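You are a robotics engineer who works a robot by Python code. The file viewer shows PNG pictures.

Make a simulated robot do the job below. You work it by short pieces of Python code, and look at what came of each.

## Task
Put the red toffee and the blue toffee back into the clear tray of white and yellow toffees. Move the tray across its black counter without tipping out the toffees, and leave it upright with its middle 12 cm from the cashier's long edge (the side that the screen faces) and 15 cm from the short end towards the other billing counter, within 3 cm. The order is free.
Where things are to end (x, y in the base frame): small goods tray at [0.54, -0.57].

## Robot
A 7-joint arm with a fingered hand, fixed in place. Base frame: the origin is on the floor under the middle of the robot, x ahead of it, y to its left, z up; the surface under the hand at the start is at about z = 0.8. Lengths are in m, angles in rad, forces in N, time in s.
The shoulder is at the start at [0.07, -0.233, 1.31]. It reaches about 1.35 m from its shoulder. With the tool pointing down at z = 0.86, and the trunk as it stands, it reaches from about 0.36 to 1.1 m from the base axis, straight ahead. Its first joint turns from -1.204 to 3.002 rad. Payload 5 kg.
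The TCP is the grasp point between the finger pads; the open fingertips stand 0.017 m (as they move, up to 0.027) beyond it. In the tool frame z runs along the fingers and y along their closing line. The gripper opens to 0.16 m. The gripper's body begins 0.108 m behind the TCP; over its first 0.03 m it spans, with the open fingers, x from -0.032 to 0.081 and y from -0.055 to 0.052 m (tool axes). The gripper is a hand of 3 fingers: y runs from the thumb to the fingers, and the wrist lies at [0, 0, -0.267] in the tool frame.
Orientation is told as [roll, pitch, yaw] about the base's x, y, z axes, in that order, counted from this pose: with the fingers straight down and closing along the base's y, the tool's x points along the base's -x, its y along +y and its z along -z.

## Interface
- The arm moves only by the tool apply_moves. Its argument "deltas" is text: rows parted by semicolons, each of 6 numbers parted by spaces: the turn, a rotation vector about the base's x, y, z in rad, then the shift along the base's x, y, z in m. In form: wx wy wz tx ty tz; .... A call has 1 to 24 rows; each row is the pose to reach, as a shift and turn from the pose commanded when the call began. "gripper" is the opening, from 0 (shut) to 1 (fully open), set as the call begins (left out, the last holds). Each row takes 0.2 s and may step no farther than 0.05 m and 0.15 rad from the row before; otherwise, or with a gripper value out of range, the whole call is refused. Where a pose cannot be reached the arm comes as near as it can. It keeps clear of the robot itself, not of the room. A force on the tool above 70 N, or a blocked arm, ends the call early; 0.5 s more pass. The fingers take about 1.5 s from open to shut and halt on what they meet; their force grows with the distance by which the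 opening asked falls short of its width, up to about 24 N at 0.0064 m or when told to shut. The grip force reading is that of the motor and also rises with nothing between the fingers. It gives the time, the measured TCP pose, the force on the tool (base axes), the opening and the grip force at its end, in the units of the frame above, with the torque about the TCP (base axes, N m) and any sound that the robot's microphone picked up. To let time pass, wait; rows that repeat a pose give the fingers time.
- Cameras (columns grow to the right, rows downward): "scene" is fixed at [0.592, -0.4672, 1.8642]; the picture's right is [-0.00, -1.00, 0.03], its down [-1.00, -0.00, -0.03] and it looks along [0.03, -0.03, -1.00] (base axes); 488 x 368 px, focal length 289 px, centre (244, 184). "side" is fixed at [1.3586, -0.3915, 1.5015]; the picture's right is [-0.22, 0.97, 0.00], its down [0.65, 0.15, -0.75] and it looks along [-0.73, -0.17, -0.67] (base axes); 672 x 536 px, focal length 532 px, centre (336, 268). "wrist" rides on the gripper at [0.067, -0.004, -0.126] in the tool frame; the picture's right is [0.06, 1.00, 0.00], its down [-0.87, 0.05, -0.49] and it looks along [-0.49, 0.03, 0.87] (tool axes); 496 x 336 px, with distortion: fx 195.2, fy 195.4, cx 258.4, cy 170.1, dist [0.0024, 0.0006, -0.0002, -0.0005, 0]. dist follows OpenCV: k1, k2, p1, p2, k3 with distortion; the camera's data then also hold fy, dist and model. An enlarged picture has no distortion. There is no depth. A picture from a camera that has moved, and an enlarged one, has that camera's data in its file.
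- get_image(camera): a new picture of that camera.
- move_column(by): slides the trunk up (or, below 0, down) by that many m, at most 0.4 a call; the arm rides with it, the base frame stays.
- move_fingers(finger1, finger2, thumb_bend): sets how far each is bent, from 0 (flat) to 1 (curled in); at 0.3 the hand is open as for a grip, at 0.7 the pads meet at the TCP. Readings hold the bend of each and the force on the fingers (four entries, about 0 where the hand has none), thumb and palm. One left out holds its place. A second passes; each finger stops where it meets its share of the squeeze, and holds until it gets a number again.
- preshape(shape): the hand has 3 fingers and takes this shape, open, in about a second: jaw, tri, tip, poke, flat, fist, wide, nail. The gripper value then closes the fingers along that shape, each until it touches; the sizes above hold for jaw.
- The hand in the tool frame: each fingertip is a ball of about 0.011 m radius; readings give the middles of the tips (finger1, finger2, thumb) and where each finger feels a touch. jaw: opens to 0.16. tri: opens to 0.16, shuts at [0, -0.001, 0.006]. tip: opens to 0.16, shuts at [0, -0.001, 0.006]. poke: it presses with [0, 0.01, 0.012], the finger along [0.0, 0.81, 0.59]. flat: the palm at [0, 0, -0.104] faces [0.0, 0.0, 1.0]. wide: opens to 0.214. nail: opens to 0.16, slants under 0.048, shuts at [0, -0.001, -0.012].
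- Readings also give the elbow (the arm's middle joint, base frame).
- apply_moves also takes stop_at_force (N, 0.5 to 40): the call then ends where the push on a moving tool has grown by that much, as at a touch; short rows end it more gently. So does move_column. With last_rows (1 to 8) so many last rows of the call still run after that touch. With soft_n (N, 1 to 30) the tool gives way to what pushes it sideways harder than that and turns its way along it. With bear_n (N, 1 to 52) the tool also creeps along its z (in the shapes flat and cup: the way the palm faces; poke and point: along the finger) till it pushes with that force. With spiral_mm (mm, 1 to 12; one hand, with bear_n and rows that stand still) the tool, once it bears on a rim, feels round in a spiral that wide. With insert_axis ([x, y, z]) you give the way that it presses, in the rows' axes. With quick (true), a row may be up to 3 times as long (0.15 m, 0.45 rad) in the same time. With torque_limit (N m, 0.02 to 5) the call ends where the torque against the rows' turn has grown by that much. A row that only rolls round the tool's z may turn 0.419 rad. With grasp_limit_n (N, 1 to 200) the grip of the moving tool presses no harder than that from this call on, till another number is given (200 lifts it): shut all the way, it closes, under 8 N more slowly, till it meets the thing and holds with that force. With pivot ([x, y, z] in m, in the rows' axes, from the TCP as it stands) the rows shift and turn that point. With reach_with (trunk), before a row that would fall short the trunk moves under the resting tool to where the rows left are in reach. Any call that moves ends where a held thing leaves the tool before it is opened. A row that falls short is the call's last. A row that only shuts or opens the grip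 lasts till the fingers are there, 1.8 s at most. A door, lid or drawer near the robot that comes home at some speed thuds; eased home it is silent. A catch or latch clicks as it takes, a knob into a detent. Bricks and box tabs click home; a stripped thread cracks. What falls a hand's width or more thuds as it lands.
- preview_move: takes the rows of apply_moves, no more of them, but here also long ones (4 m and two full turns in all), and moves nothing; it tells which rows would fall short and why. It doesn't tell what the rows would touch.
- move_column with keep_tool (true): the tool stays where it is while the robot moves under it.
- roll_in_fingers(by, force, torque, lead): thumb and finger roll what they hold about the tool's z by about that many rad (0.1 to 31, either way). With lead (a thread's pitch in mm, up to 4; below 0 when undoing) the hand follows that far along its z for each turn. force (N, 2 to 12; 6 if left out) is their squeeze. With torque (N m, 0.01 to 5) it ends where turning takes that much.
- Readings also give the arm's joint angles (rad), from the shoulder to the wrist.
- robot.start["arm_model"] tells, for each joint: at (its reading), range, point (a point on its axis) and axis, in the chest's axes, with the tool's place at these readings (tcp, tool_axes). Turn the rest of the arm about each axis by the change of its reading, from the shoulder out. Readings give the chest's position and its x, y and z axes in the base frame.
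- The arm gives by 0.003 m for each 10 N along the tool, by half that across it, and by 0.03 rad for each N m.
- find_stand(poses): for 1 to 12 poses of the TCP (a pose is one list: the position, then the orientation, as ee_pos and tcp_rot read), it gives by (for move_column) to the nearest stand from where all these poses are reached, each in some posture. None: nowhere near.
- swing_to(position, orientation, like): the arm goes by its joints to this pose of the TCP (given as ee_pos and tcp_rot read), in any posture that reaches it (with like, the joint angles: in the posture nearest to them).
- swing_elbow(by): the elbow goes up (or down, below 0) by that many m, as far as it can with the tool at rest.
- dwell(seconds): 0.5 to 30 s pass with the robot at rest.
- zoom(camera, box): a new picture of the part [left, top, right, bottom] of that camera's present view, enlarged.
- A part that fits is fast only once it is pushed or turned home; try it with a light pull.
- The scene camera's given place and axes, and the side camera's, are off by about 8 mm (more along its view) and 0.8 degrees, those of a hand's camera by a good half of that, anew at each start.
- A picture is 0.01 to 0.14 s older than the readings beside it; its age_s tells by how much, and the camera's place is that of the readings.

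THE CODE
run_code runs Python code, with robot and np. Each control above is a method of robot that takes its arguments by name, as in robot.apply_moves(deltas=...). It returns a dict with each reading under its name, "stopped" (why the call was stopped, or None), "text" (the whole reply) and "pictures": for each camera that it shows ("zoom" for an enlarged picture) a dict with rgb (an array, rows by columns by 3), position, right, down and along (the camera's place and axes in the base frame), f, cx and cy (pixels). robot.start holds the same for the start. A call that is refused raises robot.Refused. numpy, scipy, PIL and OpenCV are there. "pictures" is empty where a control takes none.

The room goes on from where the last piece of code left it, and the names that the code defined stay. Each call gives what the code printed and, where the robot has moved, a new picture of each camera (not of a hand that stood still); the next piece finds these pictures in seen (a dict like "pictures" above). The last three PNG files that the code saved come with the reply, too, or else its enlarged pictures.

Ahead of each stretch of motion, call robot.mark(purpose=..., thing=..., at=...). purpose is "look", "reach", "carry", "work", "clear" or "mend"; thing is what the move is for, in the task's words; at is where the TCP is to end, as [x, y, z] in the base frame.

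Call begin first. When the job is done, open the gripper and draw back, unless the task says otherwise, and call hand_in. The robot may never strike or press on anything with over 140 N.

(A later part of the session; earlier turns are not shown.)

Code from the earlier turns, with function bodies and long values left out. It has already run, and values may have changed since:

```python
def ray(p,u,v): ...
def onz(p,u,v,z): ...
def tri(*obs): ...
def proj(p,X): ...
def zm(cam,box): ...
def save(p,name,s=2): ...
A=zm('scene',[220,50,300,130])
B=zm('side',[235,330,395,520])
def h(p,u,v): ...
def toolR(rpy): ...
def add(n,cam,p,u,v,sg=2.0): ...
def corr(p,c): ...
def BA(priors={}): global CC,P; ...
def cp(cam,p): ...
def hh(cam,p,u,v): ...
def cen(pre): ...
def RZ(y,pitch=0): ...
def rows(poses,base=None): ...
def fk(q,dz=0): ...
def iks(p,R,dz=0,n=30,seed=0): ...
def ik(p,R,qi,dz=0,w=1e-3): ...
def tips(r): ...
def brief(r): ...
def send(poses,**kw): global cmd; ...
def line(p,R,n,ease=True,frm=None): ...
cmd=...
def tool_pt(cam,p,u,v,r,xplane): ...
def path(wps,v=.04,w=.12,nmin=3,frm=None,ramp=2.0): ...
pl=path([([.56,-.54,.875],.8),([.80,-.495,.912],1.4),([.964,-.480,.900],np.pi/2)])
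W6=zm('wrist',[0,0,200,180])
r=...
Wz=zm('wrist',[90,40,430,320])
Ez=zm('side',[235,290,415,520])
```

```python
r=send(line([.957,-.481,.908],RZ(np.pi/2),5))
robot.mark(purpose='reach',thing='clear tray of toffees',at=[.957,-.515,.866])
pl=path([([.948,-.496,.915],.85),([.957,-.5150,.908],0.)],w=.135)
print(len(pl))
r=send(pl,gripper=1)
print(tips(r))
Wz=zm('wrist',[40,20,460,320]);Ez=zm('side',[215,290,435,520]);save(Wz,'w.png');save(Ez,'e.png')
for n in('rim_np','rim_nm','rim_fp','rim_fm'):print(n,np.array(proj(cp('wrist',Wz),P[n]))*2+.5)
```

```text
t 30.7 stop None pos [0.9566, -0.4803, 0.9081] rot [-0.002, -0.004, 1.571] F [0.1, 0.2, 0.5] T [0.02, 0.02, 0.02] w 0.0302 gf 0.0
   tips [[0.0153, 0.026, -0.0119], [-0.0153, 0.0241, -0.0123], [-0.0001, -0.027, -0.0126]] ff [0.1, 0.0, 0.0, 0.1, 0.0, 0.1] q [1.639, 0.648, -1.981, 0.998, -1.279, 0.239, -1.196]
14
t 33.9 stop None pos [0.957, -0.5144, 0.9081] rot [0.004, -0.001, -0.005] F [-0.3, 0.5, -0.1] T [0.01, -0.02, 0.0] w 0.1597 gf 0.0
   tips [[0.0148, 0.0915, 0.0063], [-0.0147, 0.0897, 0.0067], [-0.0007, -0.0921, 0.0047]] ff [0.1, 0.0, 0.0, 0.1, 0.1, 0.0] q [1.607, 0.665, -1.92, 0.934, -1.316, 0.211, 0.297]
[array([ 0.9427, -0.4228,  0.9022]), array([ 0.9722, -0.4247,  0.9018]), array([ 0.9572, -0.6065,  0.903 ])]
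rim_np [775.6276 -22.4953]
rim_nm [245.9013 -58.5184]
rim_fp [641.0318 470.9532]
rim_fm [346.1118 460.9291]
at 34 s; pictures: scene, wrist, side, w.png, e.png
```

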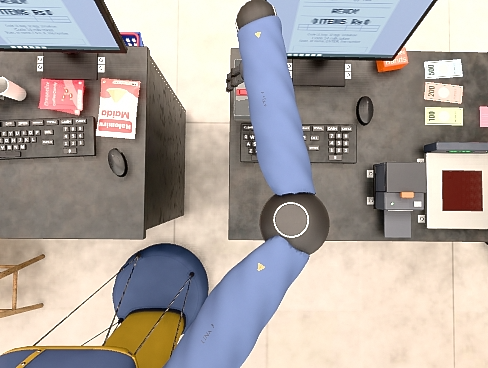

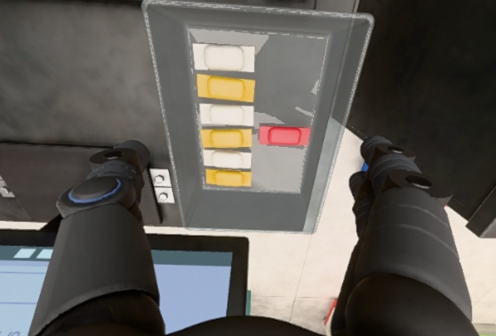

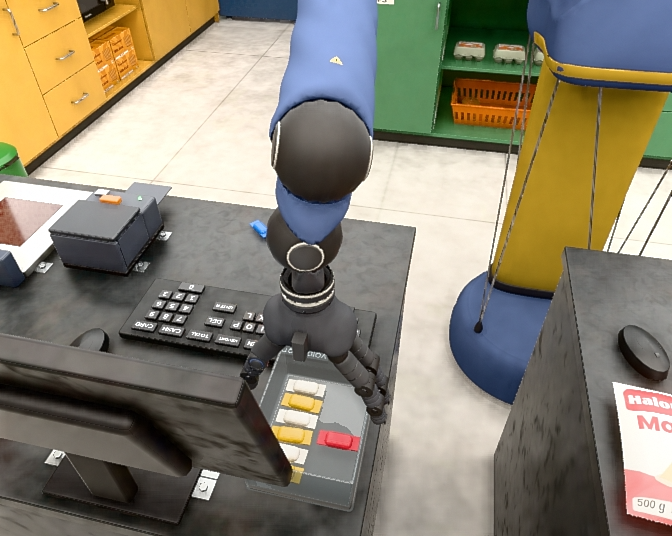

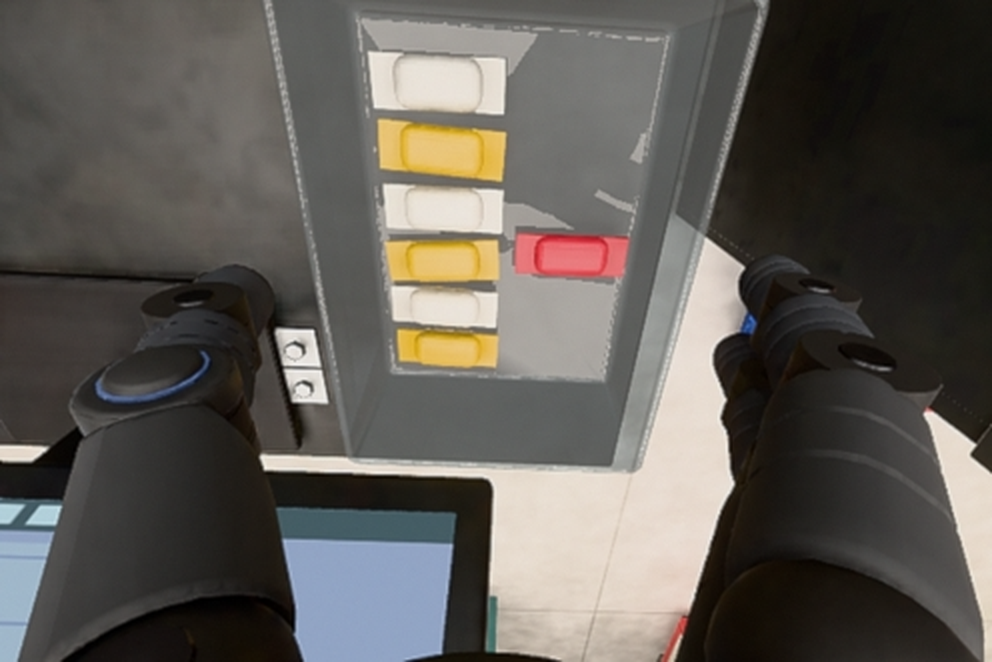

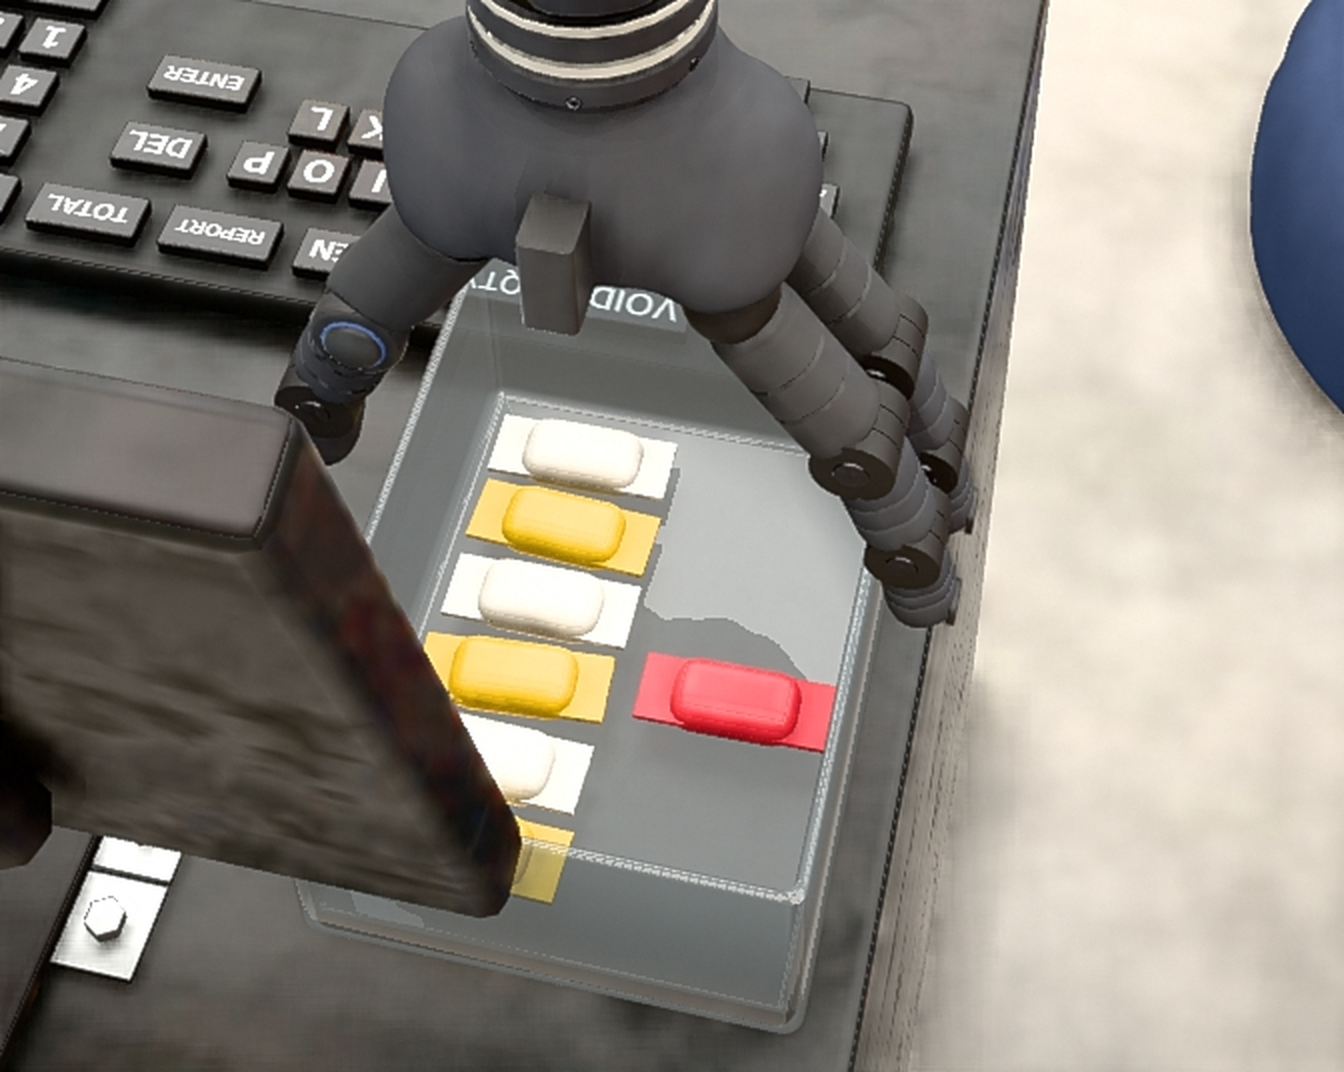

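```python
for nm,uv in(('-y',(264,0)),('-y',(311,280)),('-y',(346,455)),('+y',(770,5)),('+y',(703,255)),('+y',(641,465))):
    print(nm,onz(*hh('wrist',Wz,*uv),.8805))
for nm,uv,xp in(('f pip',(849,470),-.027),('f dip',(899,567),-.027),('t pip',(353,343),-.016),('t dip',(311,411),-.013)):
    print(nm,tool_pt('side',Ez,*uv,r,xp))
print(robot.preview_move(deltas=rows([([.957,-.515,.864],RZ(0)),([.95,-.515,.92],RZ(0)),([.54,-.573,.92],RZ(0)),([.54,-.573,.86],RZ(0)),([.54,-.573,.905],RZ(0)),([.52,-.74,.905],RZ(0.4)),([.5096,-.749,.80],RZ(0.857)),([.5096,-.749,.89],RZ(1.3)),([.53,-.54,.90],RZ(1.57)),([.53,-.54,.82],RZ(1.57)),([.53,-.54,.92],RZ(1.57))]))['text'])
```

```text
-y [ 0.8719 -0.5871  0.8805]
-y [ 0.9589 -0.589   0.8805]
-y [ 1.0516 -0.5881  0.8805]
+y [ 0.8651 -0.4406  0.8805]
+y [ 0.9412 -0.4398  0.8805]
+y [ 1.0515 -0.4414  0.8805]
f pip [-0.027   0.0708 -0.0623]
f dip [-0.027   0.0853 -0.0232]
t pip [-0.016  -0.0672 -0.063 ]
t dip [-0.013  -0.0853 -0.0239]
every row is in reach
fingertips at the last pose, as now bent (base frame): [[0.439, -0.555, 0.913], [0.44, -0.525, 0.912], [0.622, -0.54, 0.915]]
at 34 s; pictures: scene, wrist, side
```

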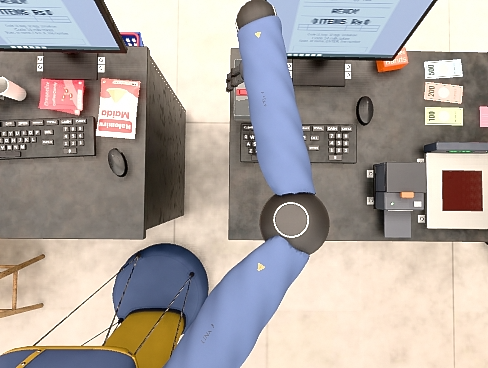

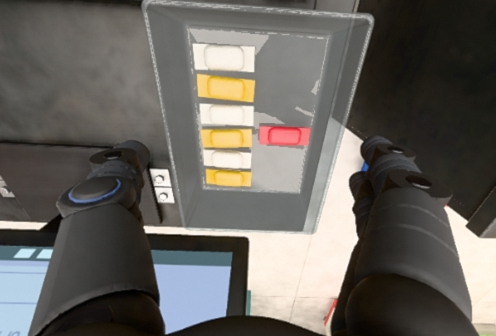

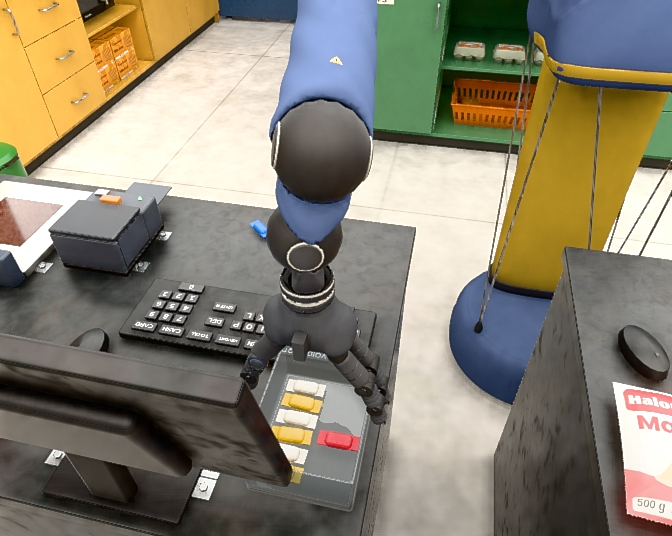

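```python
r=send(line([.9565,-.5148,.8685],RZ(0.003),4))
if not r['stopped'] and np.linalg.norm(r['ft_force'])<3:
    r=send([(cmd['p'],cmd['R'])],gripper=0,grasp_limit_n=20)
print(r['text'])
Wz=zm('wrist',[40,20,460,320]);Ez=zm('side',[215,290,435,520]);save(Wz,'w.png');save(Ez,'e.png')
```

```text
t 35.3 stop None pos [0.9563, -0.5161, 0.8685] rot [0.004, -0.001, -0.003] F [0.8, -0.2, 0.0] T [-0.02, 0.01, -0.02] w 0.1597 gf 0.0
   tips [[0.0148, 0.0915, 0.0063], [-0.0147, 0.0897, 0.0067], [-0.0007, -0.0921, 0.0047]] ff [0.0, 0.0, 0.0, 0.1, 0.0, 0.0] q [1.557, 0.653, -1.916, 0.904, -1.276, 0.204, 0.288]
t 36.2 stop None pos [0.9564, -0.5162, 0.8686] rot [0.003, -0.001, -0.003] F [1.0, 0.2, 0.1] T [-0.11, 0.05, 0.0] w 0.1498 gf 20.4
   tips [[0.0153, 0.0854, 0.0065], [-0.015, 0.0851, 0.0076], [0.0, -0.0862, 0.0059]] ff [3.0, 3.0, 0.1, 0.0, 6.0, 0.1] q [1.557, 0.654, -1.916, 0.906, -1.276, 0.202, 0.29]
time: 36.2
ee_pos: [0.9564, -0.5162, 0.8686]
tcp_rot: [0.003, -0.001, -0.003]
ft_force: [1.0, 0.2, 0.1]
mean force: [-0.06, 0.03, 0.06]
ft_torque: [-0.11, 0.05, 0.0]
grip_width: 0.1498
grasp_force: 20.4
shape: nail
bend: [0.33, 0.33, 0.33]
finger forces: [3.0, 3.0, 0.1, 0.0, 6.0, 0.1]
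fingertips: [[0.0153, 0.0854, 0.0065], [-0.015, 0.0851, 0.0076], [0.0, -0.0862, 0.0059]]
touch: [[0.0155, 0.0748, -0.0044], [-0.0159, 0.0753, -0.0062], [-0.0003, -0.0752, -0.0072]]
joint angles: [1.557, 0.654, -1.916, 0.906, -1.276, 0.202, 0.29]
elbow: [0.5356, -0.5461, 1.344]
joints allow a turn about the tool's z of: [2.793, -3.491]
trunk travel left (down, up): [-0.753, 0.187]
chest position: [0.0087, -0.0073, 1.365]
chest axes: [[1.0, 0.0, -0.0056], [0.0, 1.0, 0.0049], [0.0056, -0.0049, 1.0]]
at 36 s; pictures: scene, wrist, side, w.png, e.png
```

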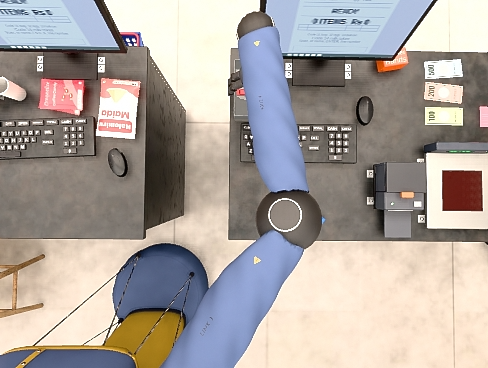

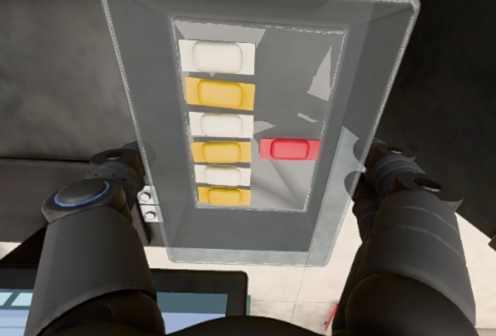

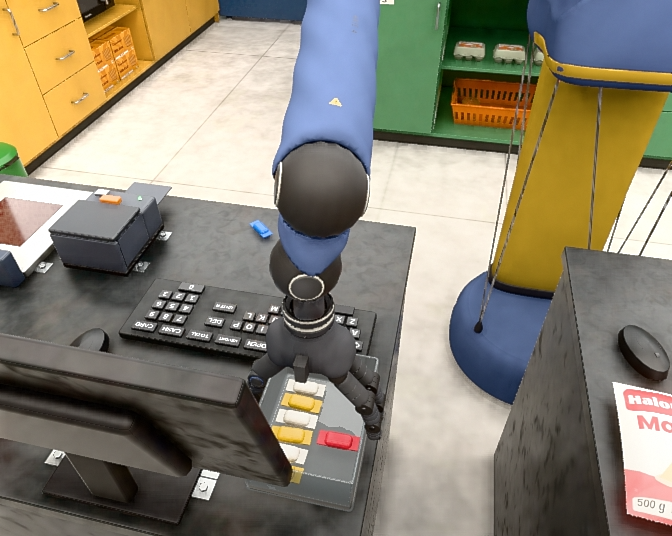

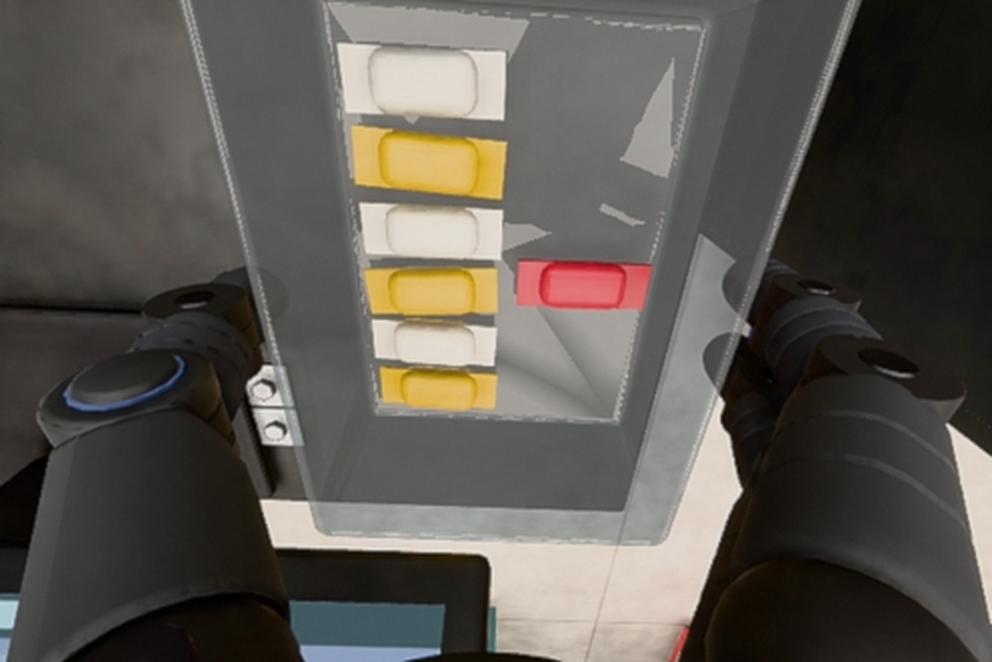

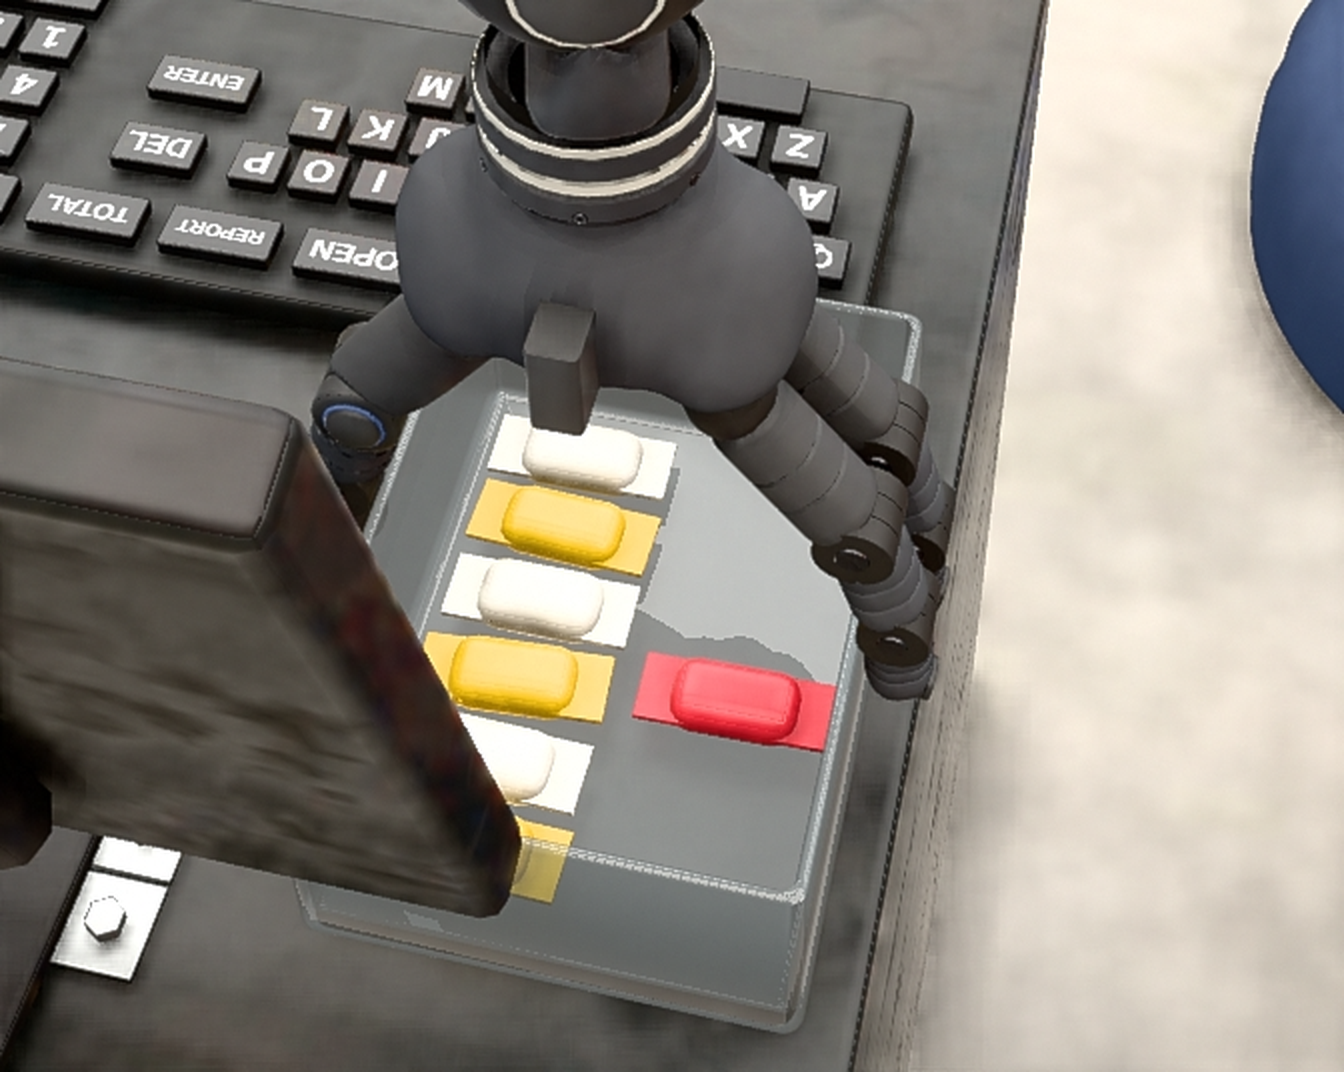

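```python
robot.mark(purpose='carry',thing='clear tray of toffees',at=[.54,-.574,.8685])
p0=cmd['p'].copy();Rt0=cmd['R']
r=send([(p0+d,Rt0) for d in([-.003,0,.002],[-.005,0,.006],[-.0055,0,.013],[-.0055,0,.021])],grasp_limit_n=24)
print(r['text'])
Wz=zm('wrist',[40,20,460,320]);Ez=zm('side',[215,290,435,520]);save(Wz,'w.png');save(Ez,'e.png')
```

```text
t 37.5 stop None pos [0.9523, -0.5151, 0.889] rot [0.004, -0.001, -0.003] F [0.2, 0.2, -1.2] T [0.02, -0.02, -0.04] w 0.1487 gf 24.4
   tips [[0.0144, 0.0846, 0.0071], [-0.0148, 0.0841, 0.0072], [0.0005, -0.0831, 0.0064]] ff [11.9, 12.4, 0.1, 0.1, 24.3, 0.1] q [1.574, 0.672, -1.911, 0.942, -1.29, 0.195, 0.302]
time: 37.5
ee_pos: [0.9523, -0.5151, 0.889]
tcp_rot: [0.004, -0.001, -0.003]
ft_force: [0.2, 0.2, -1.2]
ft_torque: [0.02, -0.02, -0.04]
grip_width: 0.1487
grasp_force: 24.4
shape: nail
bend: [0.33, 0.33, 0.33]
finger forces: [11.9, 12.4, 0.1, 0.1, 24.3, 0.1]
fingertips: [[0.0144, 0.0846, 0.0071], [-0.0148, 0.0841, 0.0072], [0.0005, -0.0831, 0.0064]]
touch: [[0.0154, 0.0765, -0.0022], [-0.0147, 0.0766, -0.0034], [0.0003, -0.0738, -0.0065]]
joint angles: [1.574, 0.672, -1.911, 0.942, -1.29, 0.195, 0.302]
elbow: [0.5295, -0.5533, 1.363]
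joints allow a turn about the tool's z of: [2.793, -3.491]
trunk travel left (down, up): [-0.753, 0.187]
chest position: [0.0079, -0.0059, 1.3723]
chest axes: [[1.0, 0.0, -0.0056], [0.0, 1.0, 0.0048], [0.0056, -0.0048, 1.0]]
at 37 s; pictures: scene, wrist, side, w.png, e.png
```

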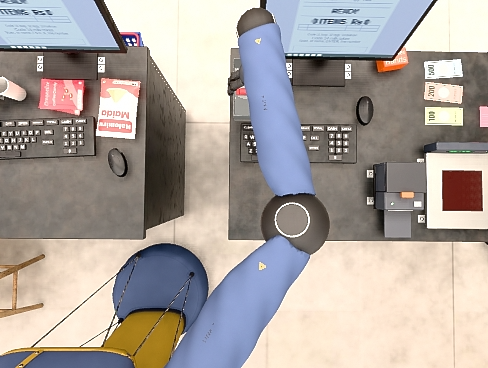

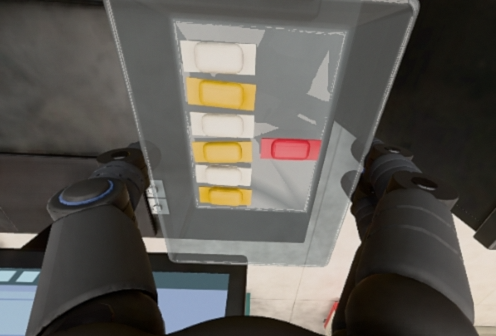

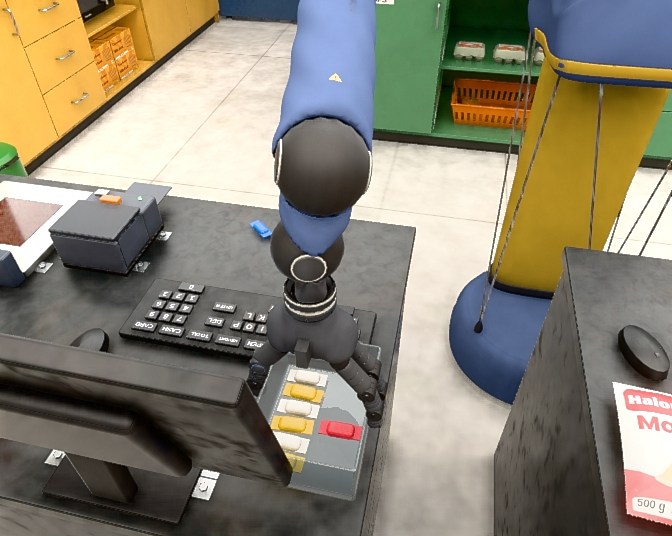

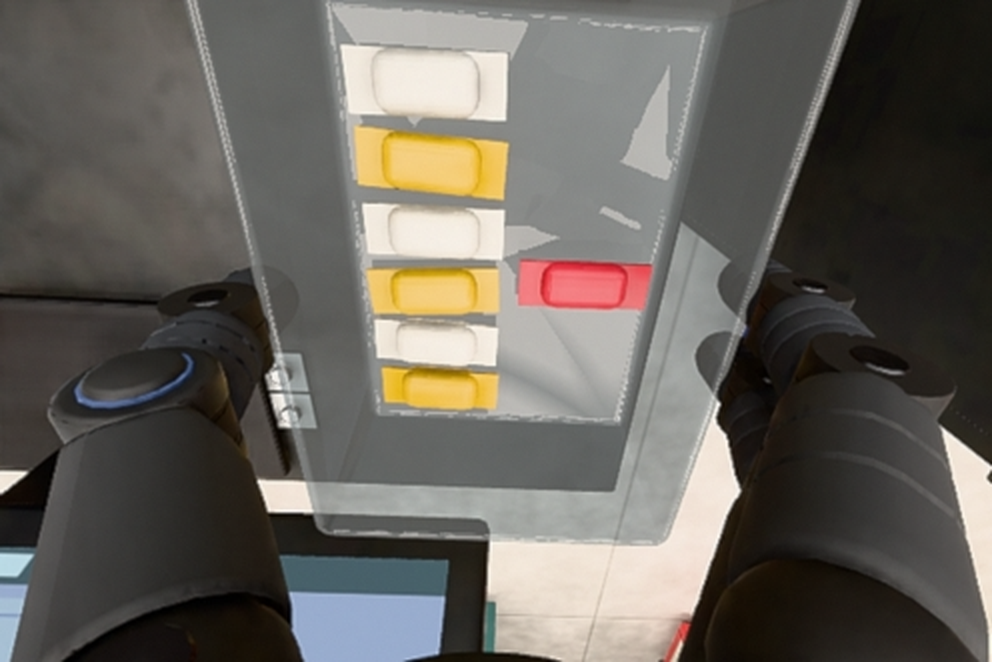

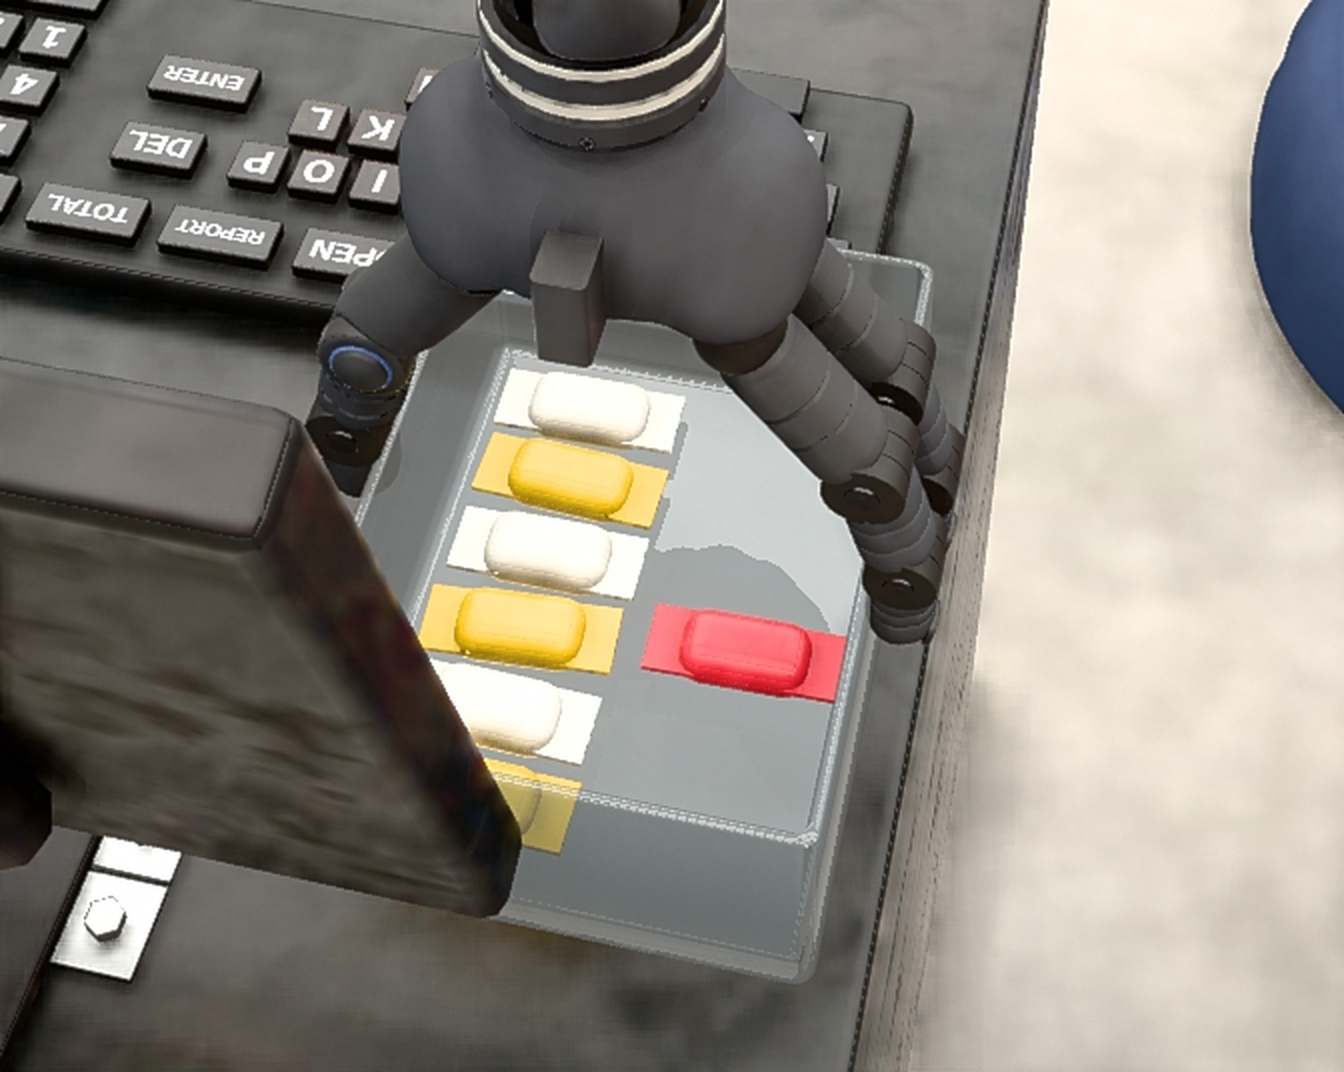

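```python
pl=path([([.948,-.5155,.915],.003),([.92,-.520,.927],.003),([.75,-.545,.928],.003),([.59,-.567,.922],.003),([.546,-.5725,.902],.003),([.5395,-.573,.877],.003)],v=.03,ramp=3)
print(len(pl));print(np.array([p for p,R in pl]))
print(robot.preview_move(deltas=rows(pl))['text'])
r=send(pl)
if not r['stopped']:
    r=send(line([.5395,-.573,.866],cmd['R'],3,False),stop_at_force=2.5)
print(r['text'])
Wz=zm('wrist',[40,0,460,300]);Ez=zm('side',[230,130,430,320]);save(Wz,'w.png');save(Ez,'e.png')
```

```text
19
[[ 0.9509 -0.5148  0.8958]
 [ 0.9491 -0.5153  0.911 ]
 [ 0.9313 -0.5182  0.9251]
 [ 0.903  -0.5226  0.9272]
 [ 0.8744 -0.5269  0.9276]
 [ 0.8459 -0.5312  0.9278]
 [ 0.8174 -0.5353  0.9279]
 [ 0.7888 -0.5395  0.928 ]
 [ 0.7602 -0.5435  0.928 ]
 [ 0.7317 -0.5476  0.9279]
 [ 0.7031 -0.5516  0.9276]
 [ 0.6746 -0.5556  0.9268]
 [ 0.646  -0.5595  0.9257]
 [ 0.6175 -0.5634  0.9241]
 [ 0.5889 -0.5671  0.9219]
 [ 0.5616 -0.5707  0.9138]
 [ 0.544  -0.5727  0.898 ]
 [ 0.54   -0.573   0.8833]
 [ 0.5395 -0.573   0.877 ]]
every row is in reach
fingertips at the last pose, as now bent (base frame): [[0.525, -0.489, 0.869], [0.555, -0.489, 0.869], [0.54, -0.657, 0.871]]
t 42.2 stop None pos [0.5408, -0.573, 0.8768] rot [0.004, -0.001, -0.003] F [1.1, 0.4, -1.9] T [-0.02, -0.02, 0.04] w 0.1491 gf 24.1
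   tips [[0.0144, 0.0846, 0.0071], [-0.0148, 0.0841, 0.0072], [0.0005, -0.0831, 0.0064]] ff [12.4, 12.0, 0.1, 0.0, 24.3, 0.0] q [1.66, 1.408, -1.991, 2.016, -1.262, -0.133, 0.588]
t 43.5 stop stopped in row 3: the force on the tool changed by as much as was asked; the commanded pose now lies on the row's line, as far along as the tool got pos [0.5406, -0.5716, 0.8682] rot [0.0, 0.0, -0.004] F [-0.6, -0.2, -0.9] T [-0.07, 0.03, -0.04] w 0.1492 gf 23.6
   tips [[0.0144, 0.0846, 0.0071], [-0.0148, 0.0841, 0.0072], [0.0005, -0.0831, 0.0064]] ff [12.3, 12.3, 0.0, 0.1, 24.4, 0.2] q [1.644, 1.403, -1.993, 2.011, -1.248, -0.14, 0.586]
time: 43.5
ee_pos: [0.5406, -0.5716, 0.8682]
tcp_rot: [0.0, 0.0, -0.004]
ft_force: [-0.6, -0.2, -0.9]
ft_torque: [-0.07, 0.03, -0.04]
grip_width: 0.1492
grasp_force: 23.6
shape: nail
bend: [0.33, 0.33, 0.33]
finger forces: [12.3, 12.3, 0.0, 0.1, 24.4, 0.2]
fingertips: [[0.0144, 0.0846, 0.0071], [-0.0148, 0.0841, 0.0072], [0.0005, -0.0831, 0.0064]]
touch: [[0.0151, 0.0746, -0.0014], [-0.0154, 0.0759, -0.0028], [0.0004, -0.0742, -0.0074]]
joint angles: [1.644, 1.403, -1.993, 2.011, -1.248, -0.14, 0.586]
elbow: [0.1968, -0.781, 1.3724]
joints allow a turn about the tool's z of: [2.443, -3.491]
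trunk travel left (down, up): [-0.769, 0.171]
chest position: [0.0039, -0.0075, 1.3782]
chest axes: [[1.0, 0.0, -0.0027], [0.0, 1.0, 0.0061], [0.0027, -0.0061, 1.0]]
stopped in row 3: the force on the tool changed by as much as was asked; the commanded pose now lies on the row's line, as far along as the tool got
at 44 s; pictures: scene, wrist, side, w.png, e.png
```

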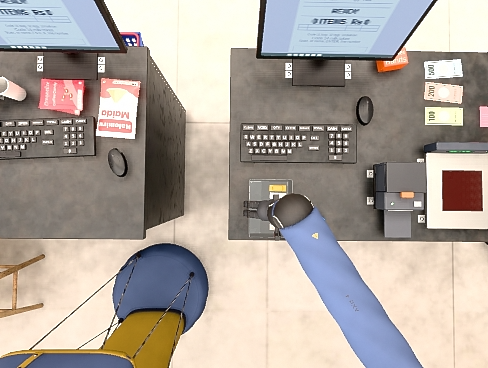

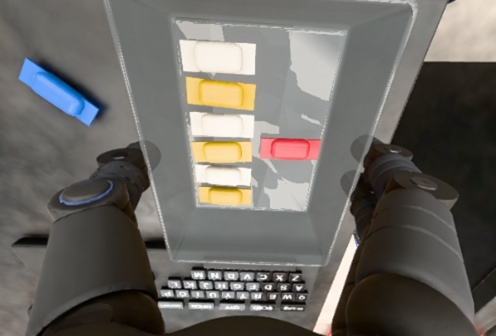

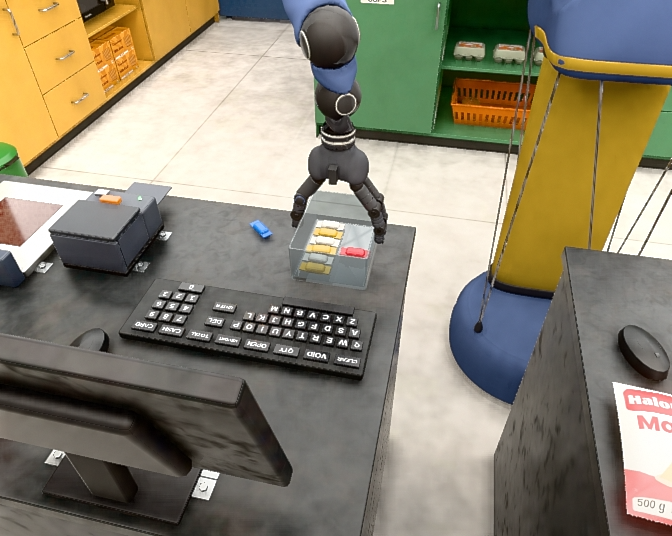

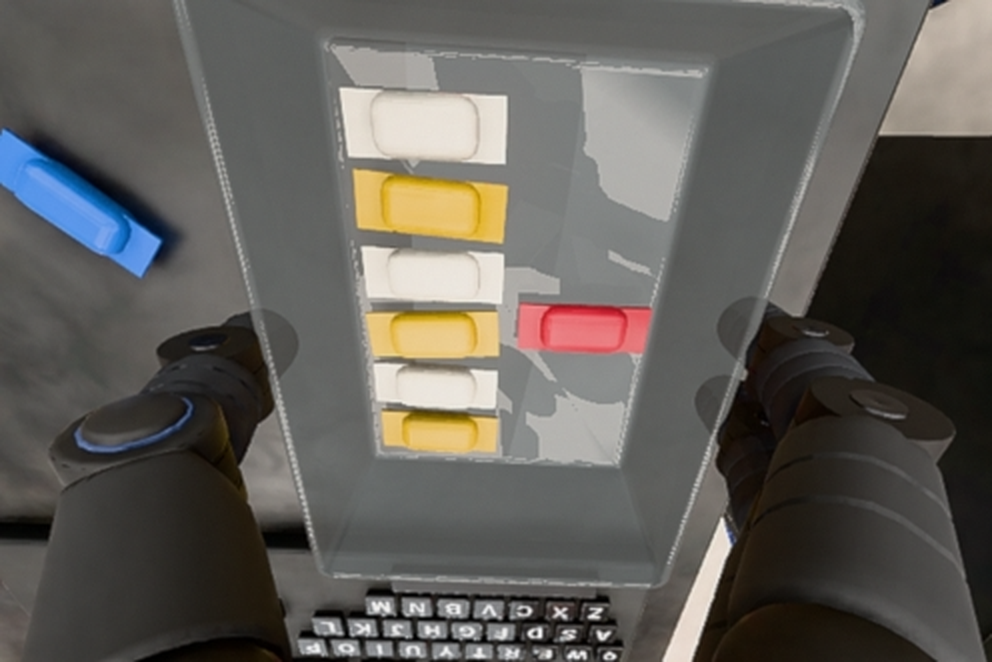

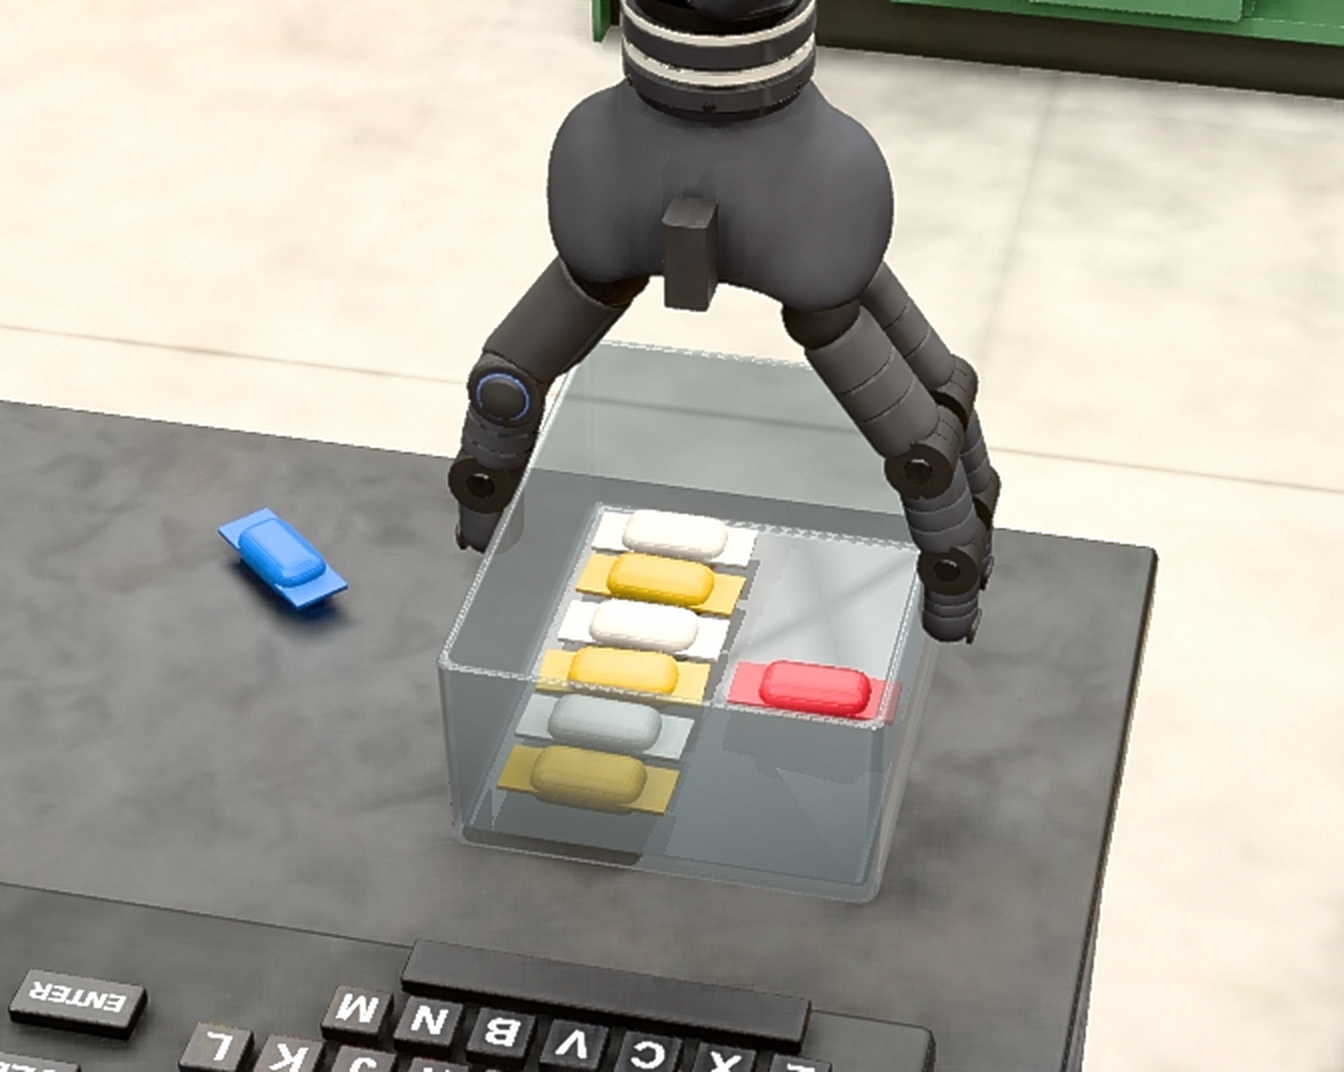

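```python
robot.mark(purpose='clear',thing='clear tray of toffees',at=[.54,-.572,.91])
cmd['R']=RZ(.003)
p0=cmd['p'].copy()
r=send([(p0,cmd['R'])]*3+[(p0+[0,0,d],cmd['R']) for d in(.006,.022,.041)],gripper=1)
blue=cen('b')[0][:2];yb=cen('b')[1]
robot.mark(purpose='reach',thing='blue toffee',at=[float(blue[0]),float(blue[1]),.798])
offb=np.array([-np.sin(yb),np.cos(yb)])*0.001
pl=path([([.532,-.62,.915],.25),([.515,-.725,.905],.75),(np.r_[blue+offb,.865],yb+.003),(np.r_[blue+offb,.822],yb+.003)],v=.024,ramp=2)
print(len(pl));print(np.array([np.r_[p,R.as_euler('xyz')[2]] for p,R in pl]))
pv=robot.preview_move(deltas=rows(pl))['text'];print(pv)
if pv.startswith('every row') and r['grasp_force']<2:
    r=send(pl,gripper=.21)
Wz=zm('wrist',[190,90,330,230]);Ez=zm('side',[210,160,390,300]);save(Wz,'w.png');save(Ez,'e.png')
for n in('b_fm','b_fp','b_np','b_nm'):print(n,np.array(proj(cp('wrist',Wz),P[n]))*2+.5)
```

```text
t 46.5 stop None pos [0.5394, -0.5731, 0.91] rot [0.005, 0.0, -0.003] F [0.0, -0.2, -0.4] T [-0.03, 0.03, 0.02] w 0.1599 gf 0.0
   tips [[0.0151, 0.0901, 0.0059], [-0.0148, 0.0909, 0.0072], [-0.0006, -0.0926, 0.0053]] ff [0.0, 0.1, 0.1, 0.0, 0.0, 0.0] q [1.684, 1.428, -1.941, 2.042, -1.333, -0.105, 0.602]
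13
[[ 0.5394 -0.5784  0.9105  0.0384]
 [ 0.5364 -0.595   0.9131  0.1242]
 [ 0.5325 -0.6168  0.915   0.2343]
 [ 0.529  -0.6388  0.9147  0.3417]
 [ 0.5256 -0.6607  0.9137  0.4469]
 [ 0.5223 -0.6826  0.912   0.5507]
 [ 0.5189 -0.7044  0.9093  0.6531]
 [ 0.5148 -0.7257  0.9047  0.7535]
 [ 0.511  -0.7405  0.8891  0.8232]
 [ 0.5089 -0.7481  0.8684  0.859 ]
 [ 0.5088 -0.7484  0.8462  0.8601]
 [ 0.5088 -0.7484  0.8291  0.8601]
 [ 0.5088 -0.7484  0.822   0.8601]]
every row is in reach
fingertips at the last pose, as now bent (base frame): [[0.43, -0.702, 0.817], [0.449, -0.679, 0.816], [0.578, -0.81, 0.818]]
t 49.5 stop None pos [0.5063, -0.7489, 0.8221] rot [0.002, -0.004, 0.858] F [0.9, 0.1, 0.3] T [0.0, -0.01, -0.01] w 0.0332 gf 0.0
   tips [[0.0146, 0.028, -0.0117], [-0.0145, 0.0273, -0.0129], [0.0003, -0.0288, -0.0129]] ff [0.1, 0.0, 0.0, 0.1, 0.1, 0.0] q [1.517, 1.546, -1.936, 1.742, -1.154, -0.075, -0.675]
b_fm [390.4739 470.5006]
b_fp [508.731  474.8762]
b_np [536.7444 160.2149]
b_nm [392.6233 150.7983]
at 49 s; pictures: scene, wrist, side, w.png, e.png
```

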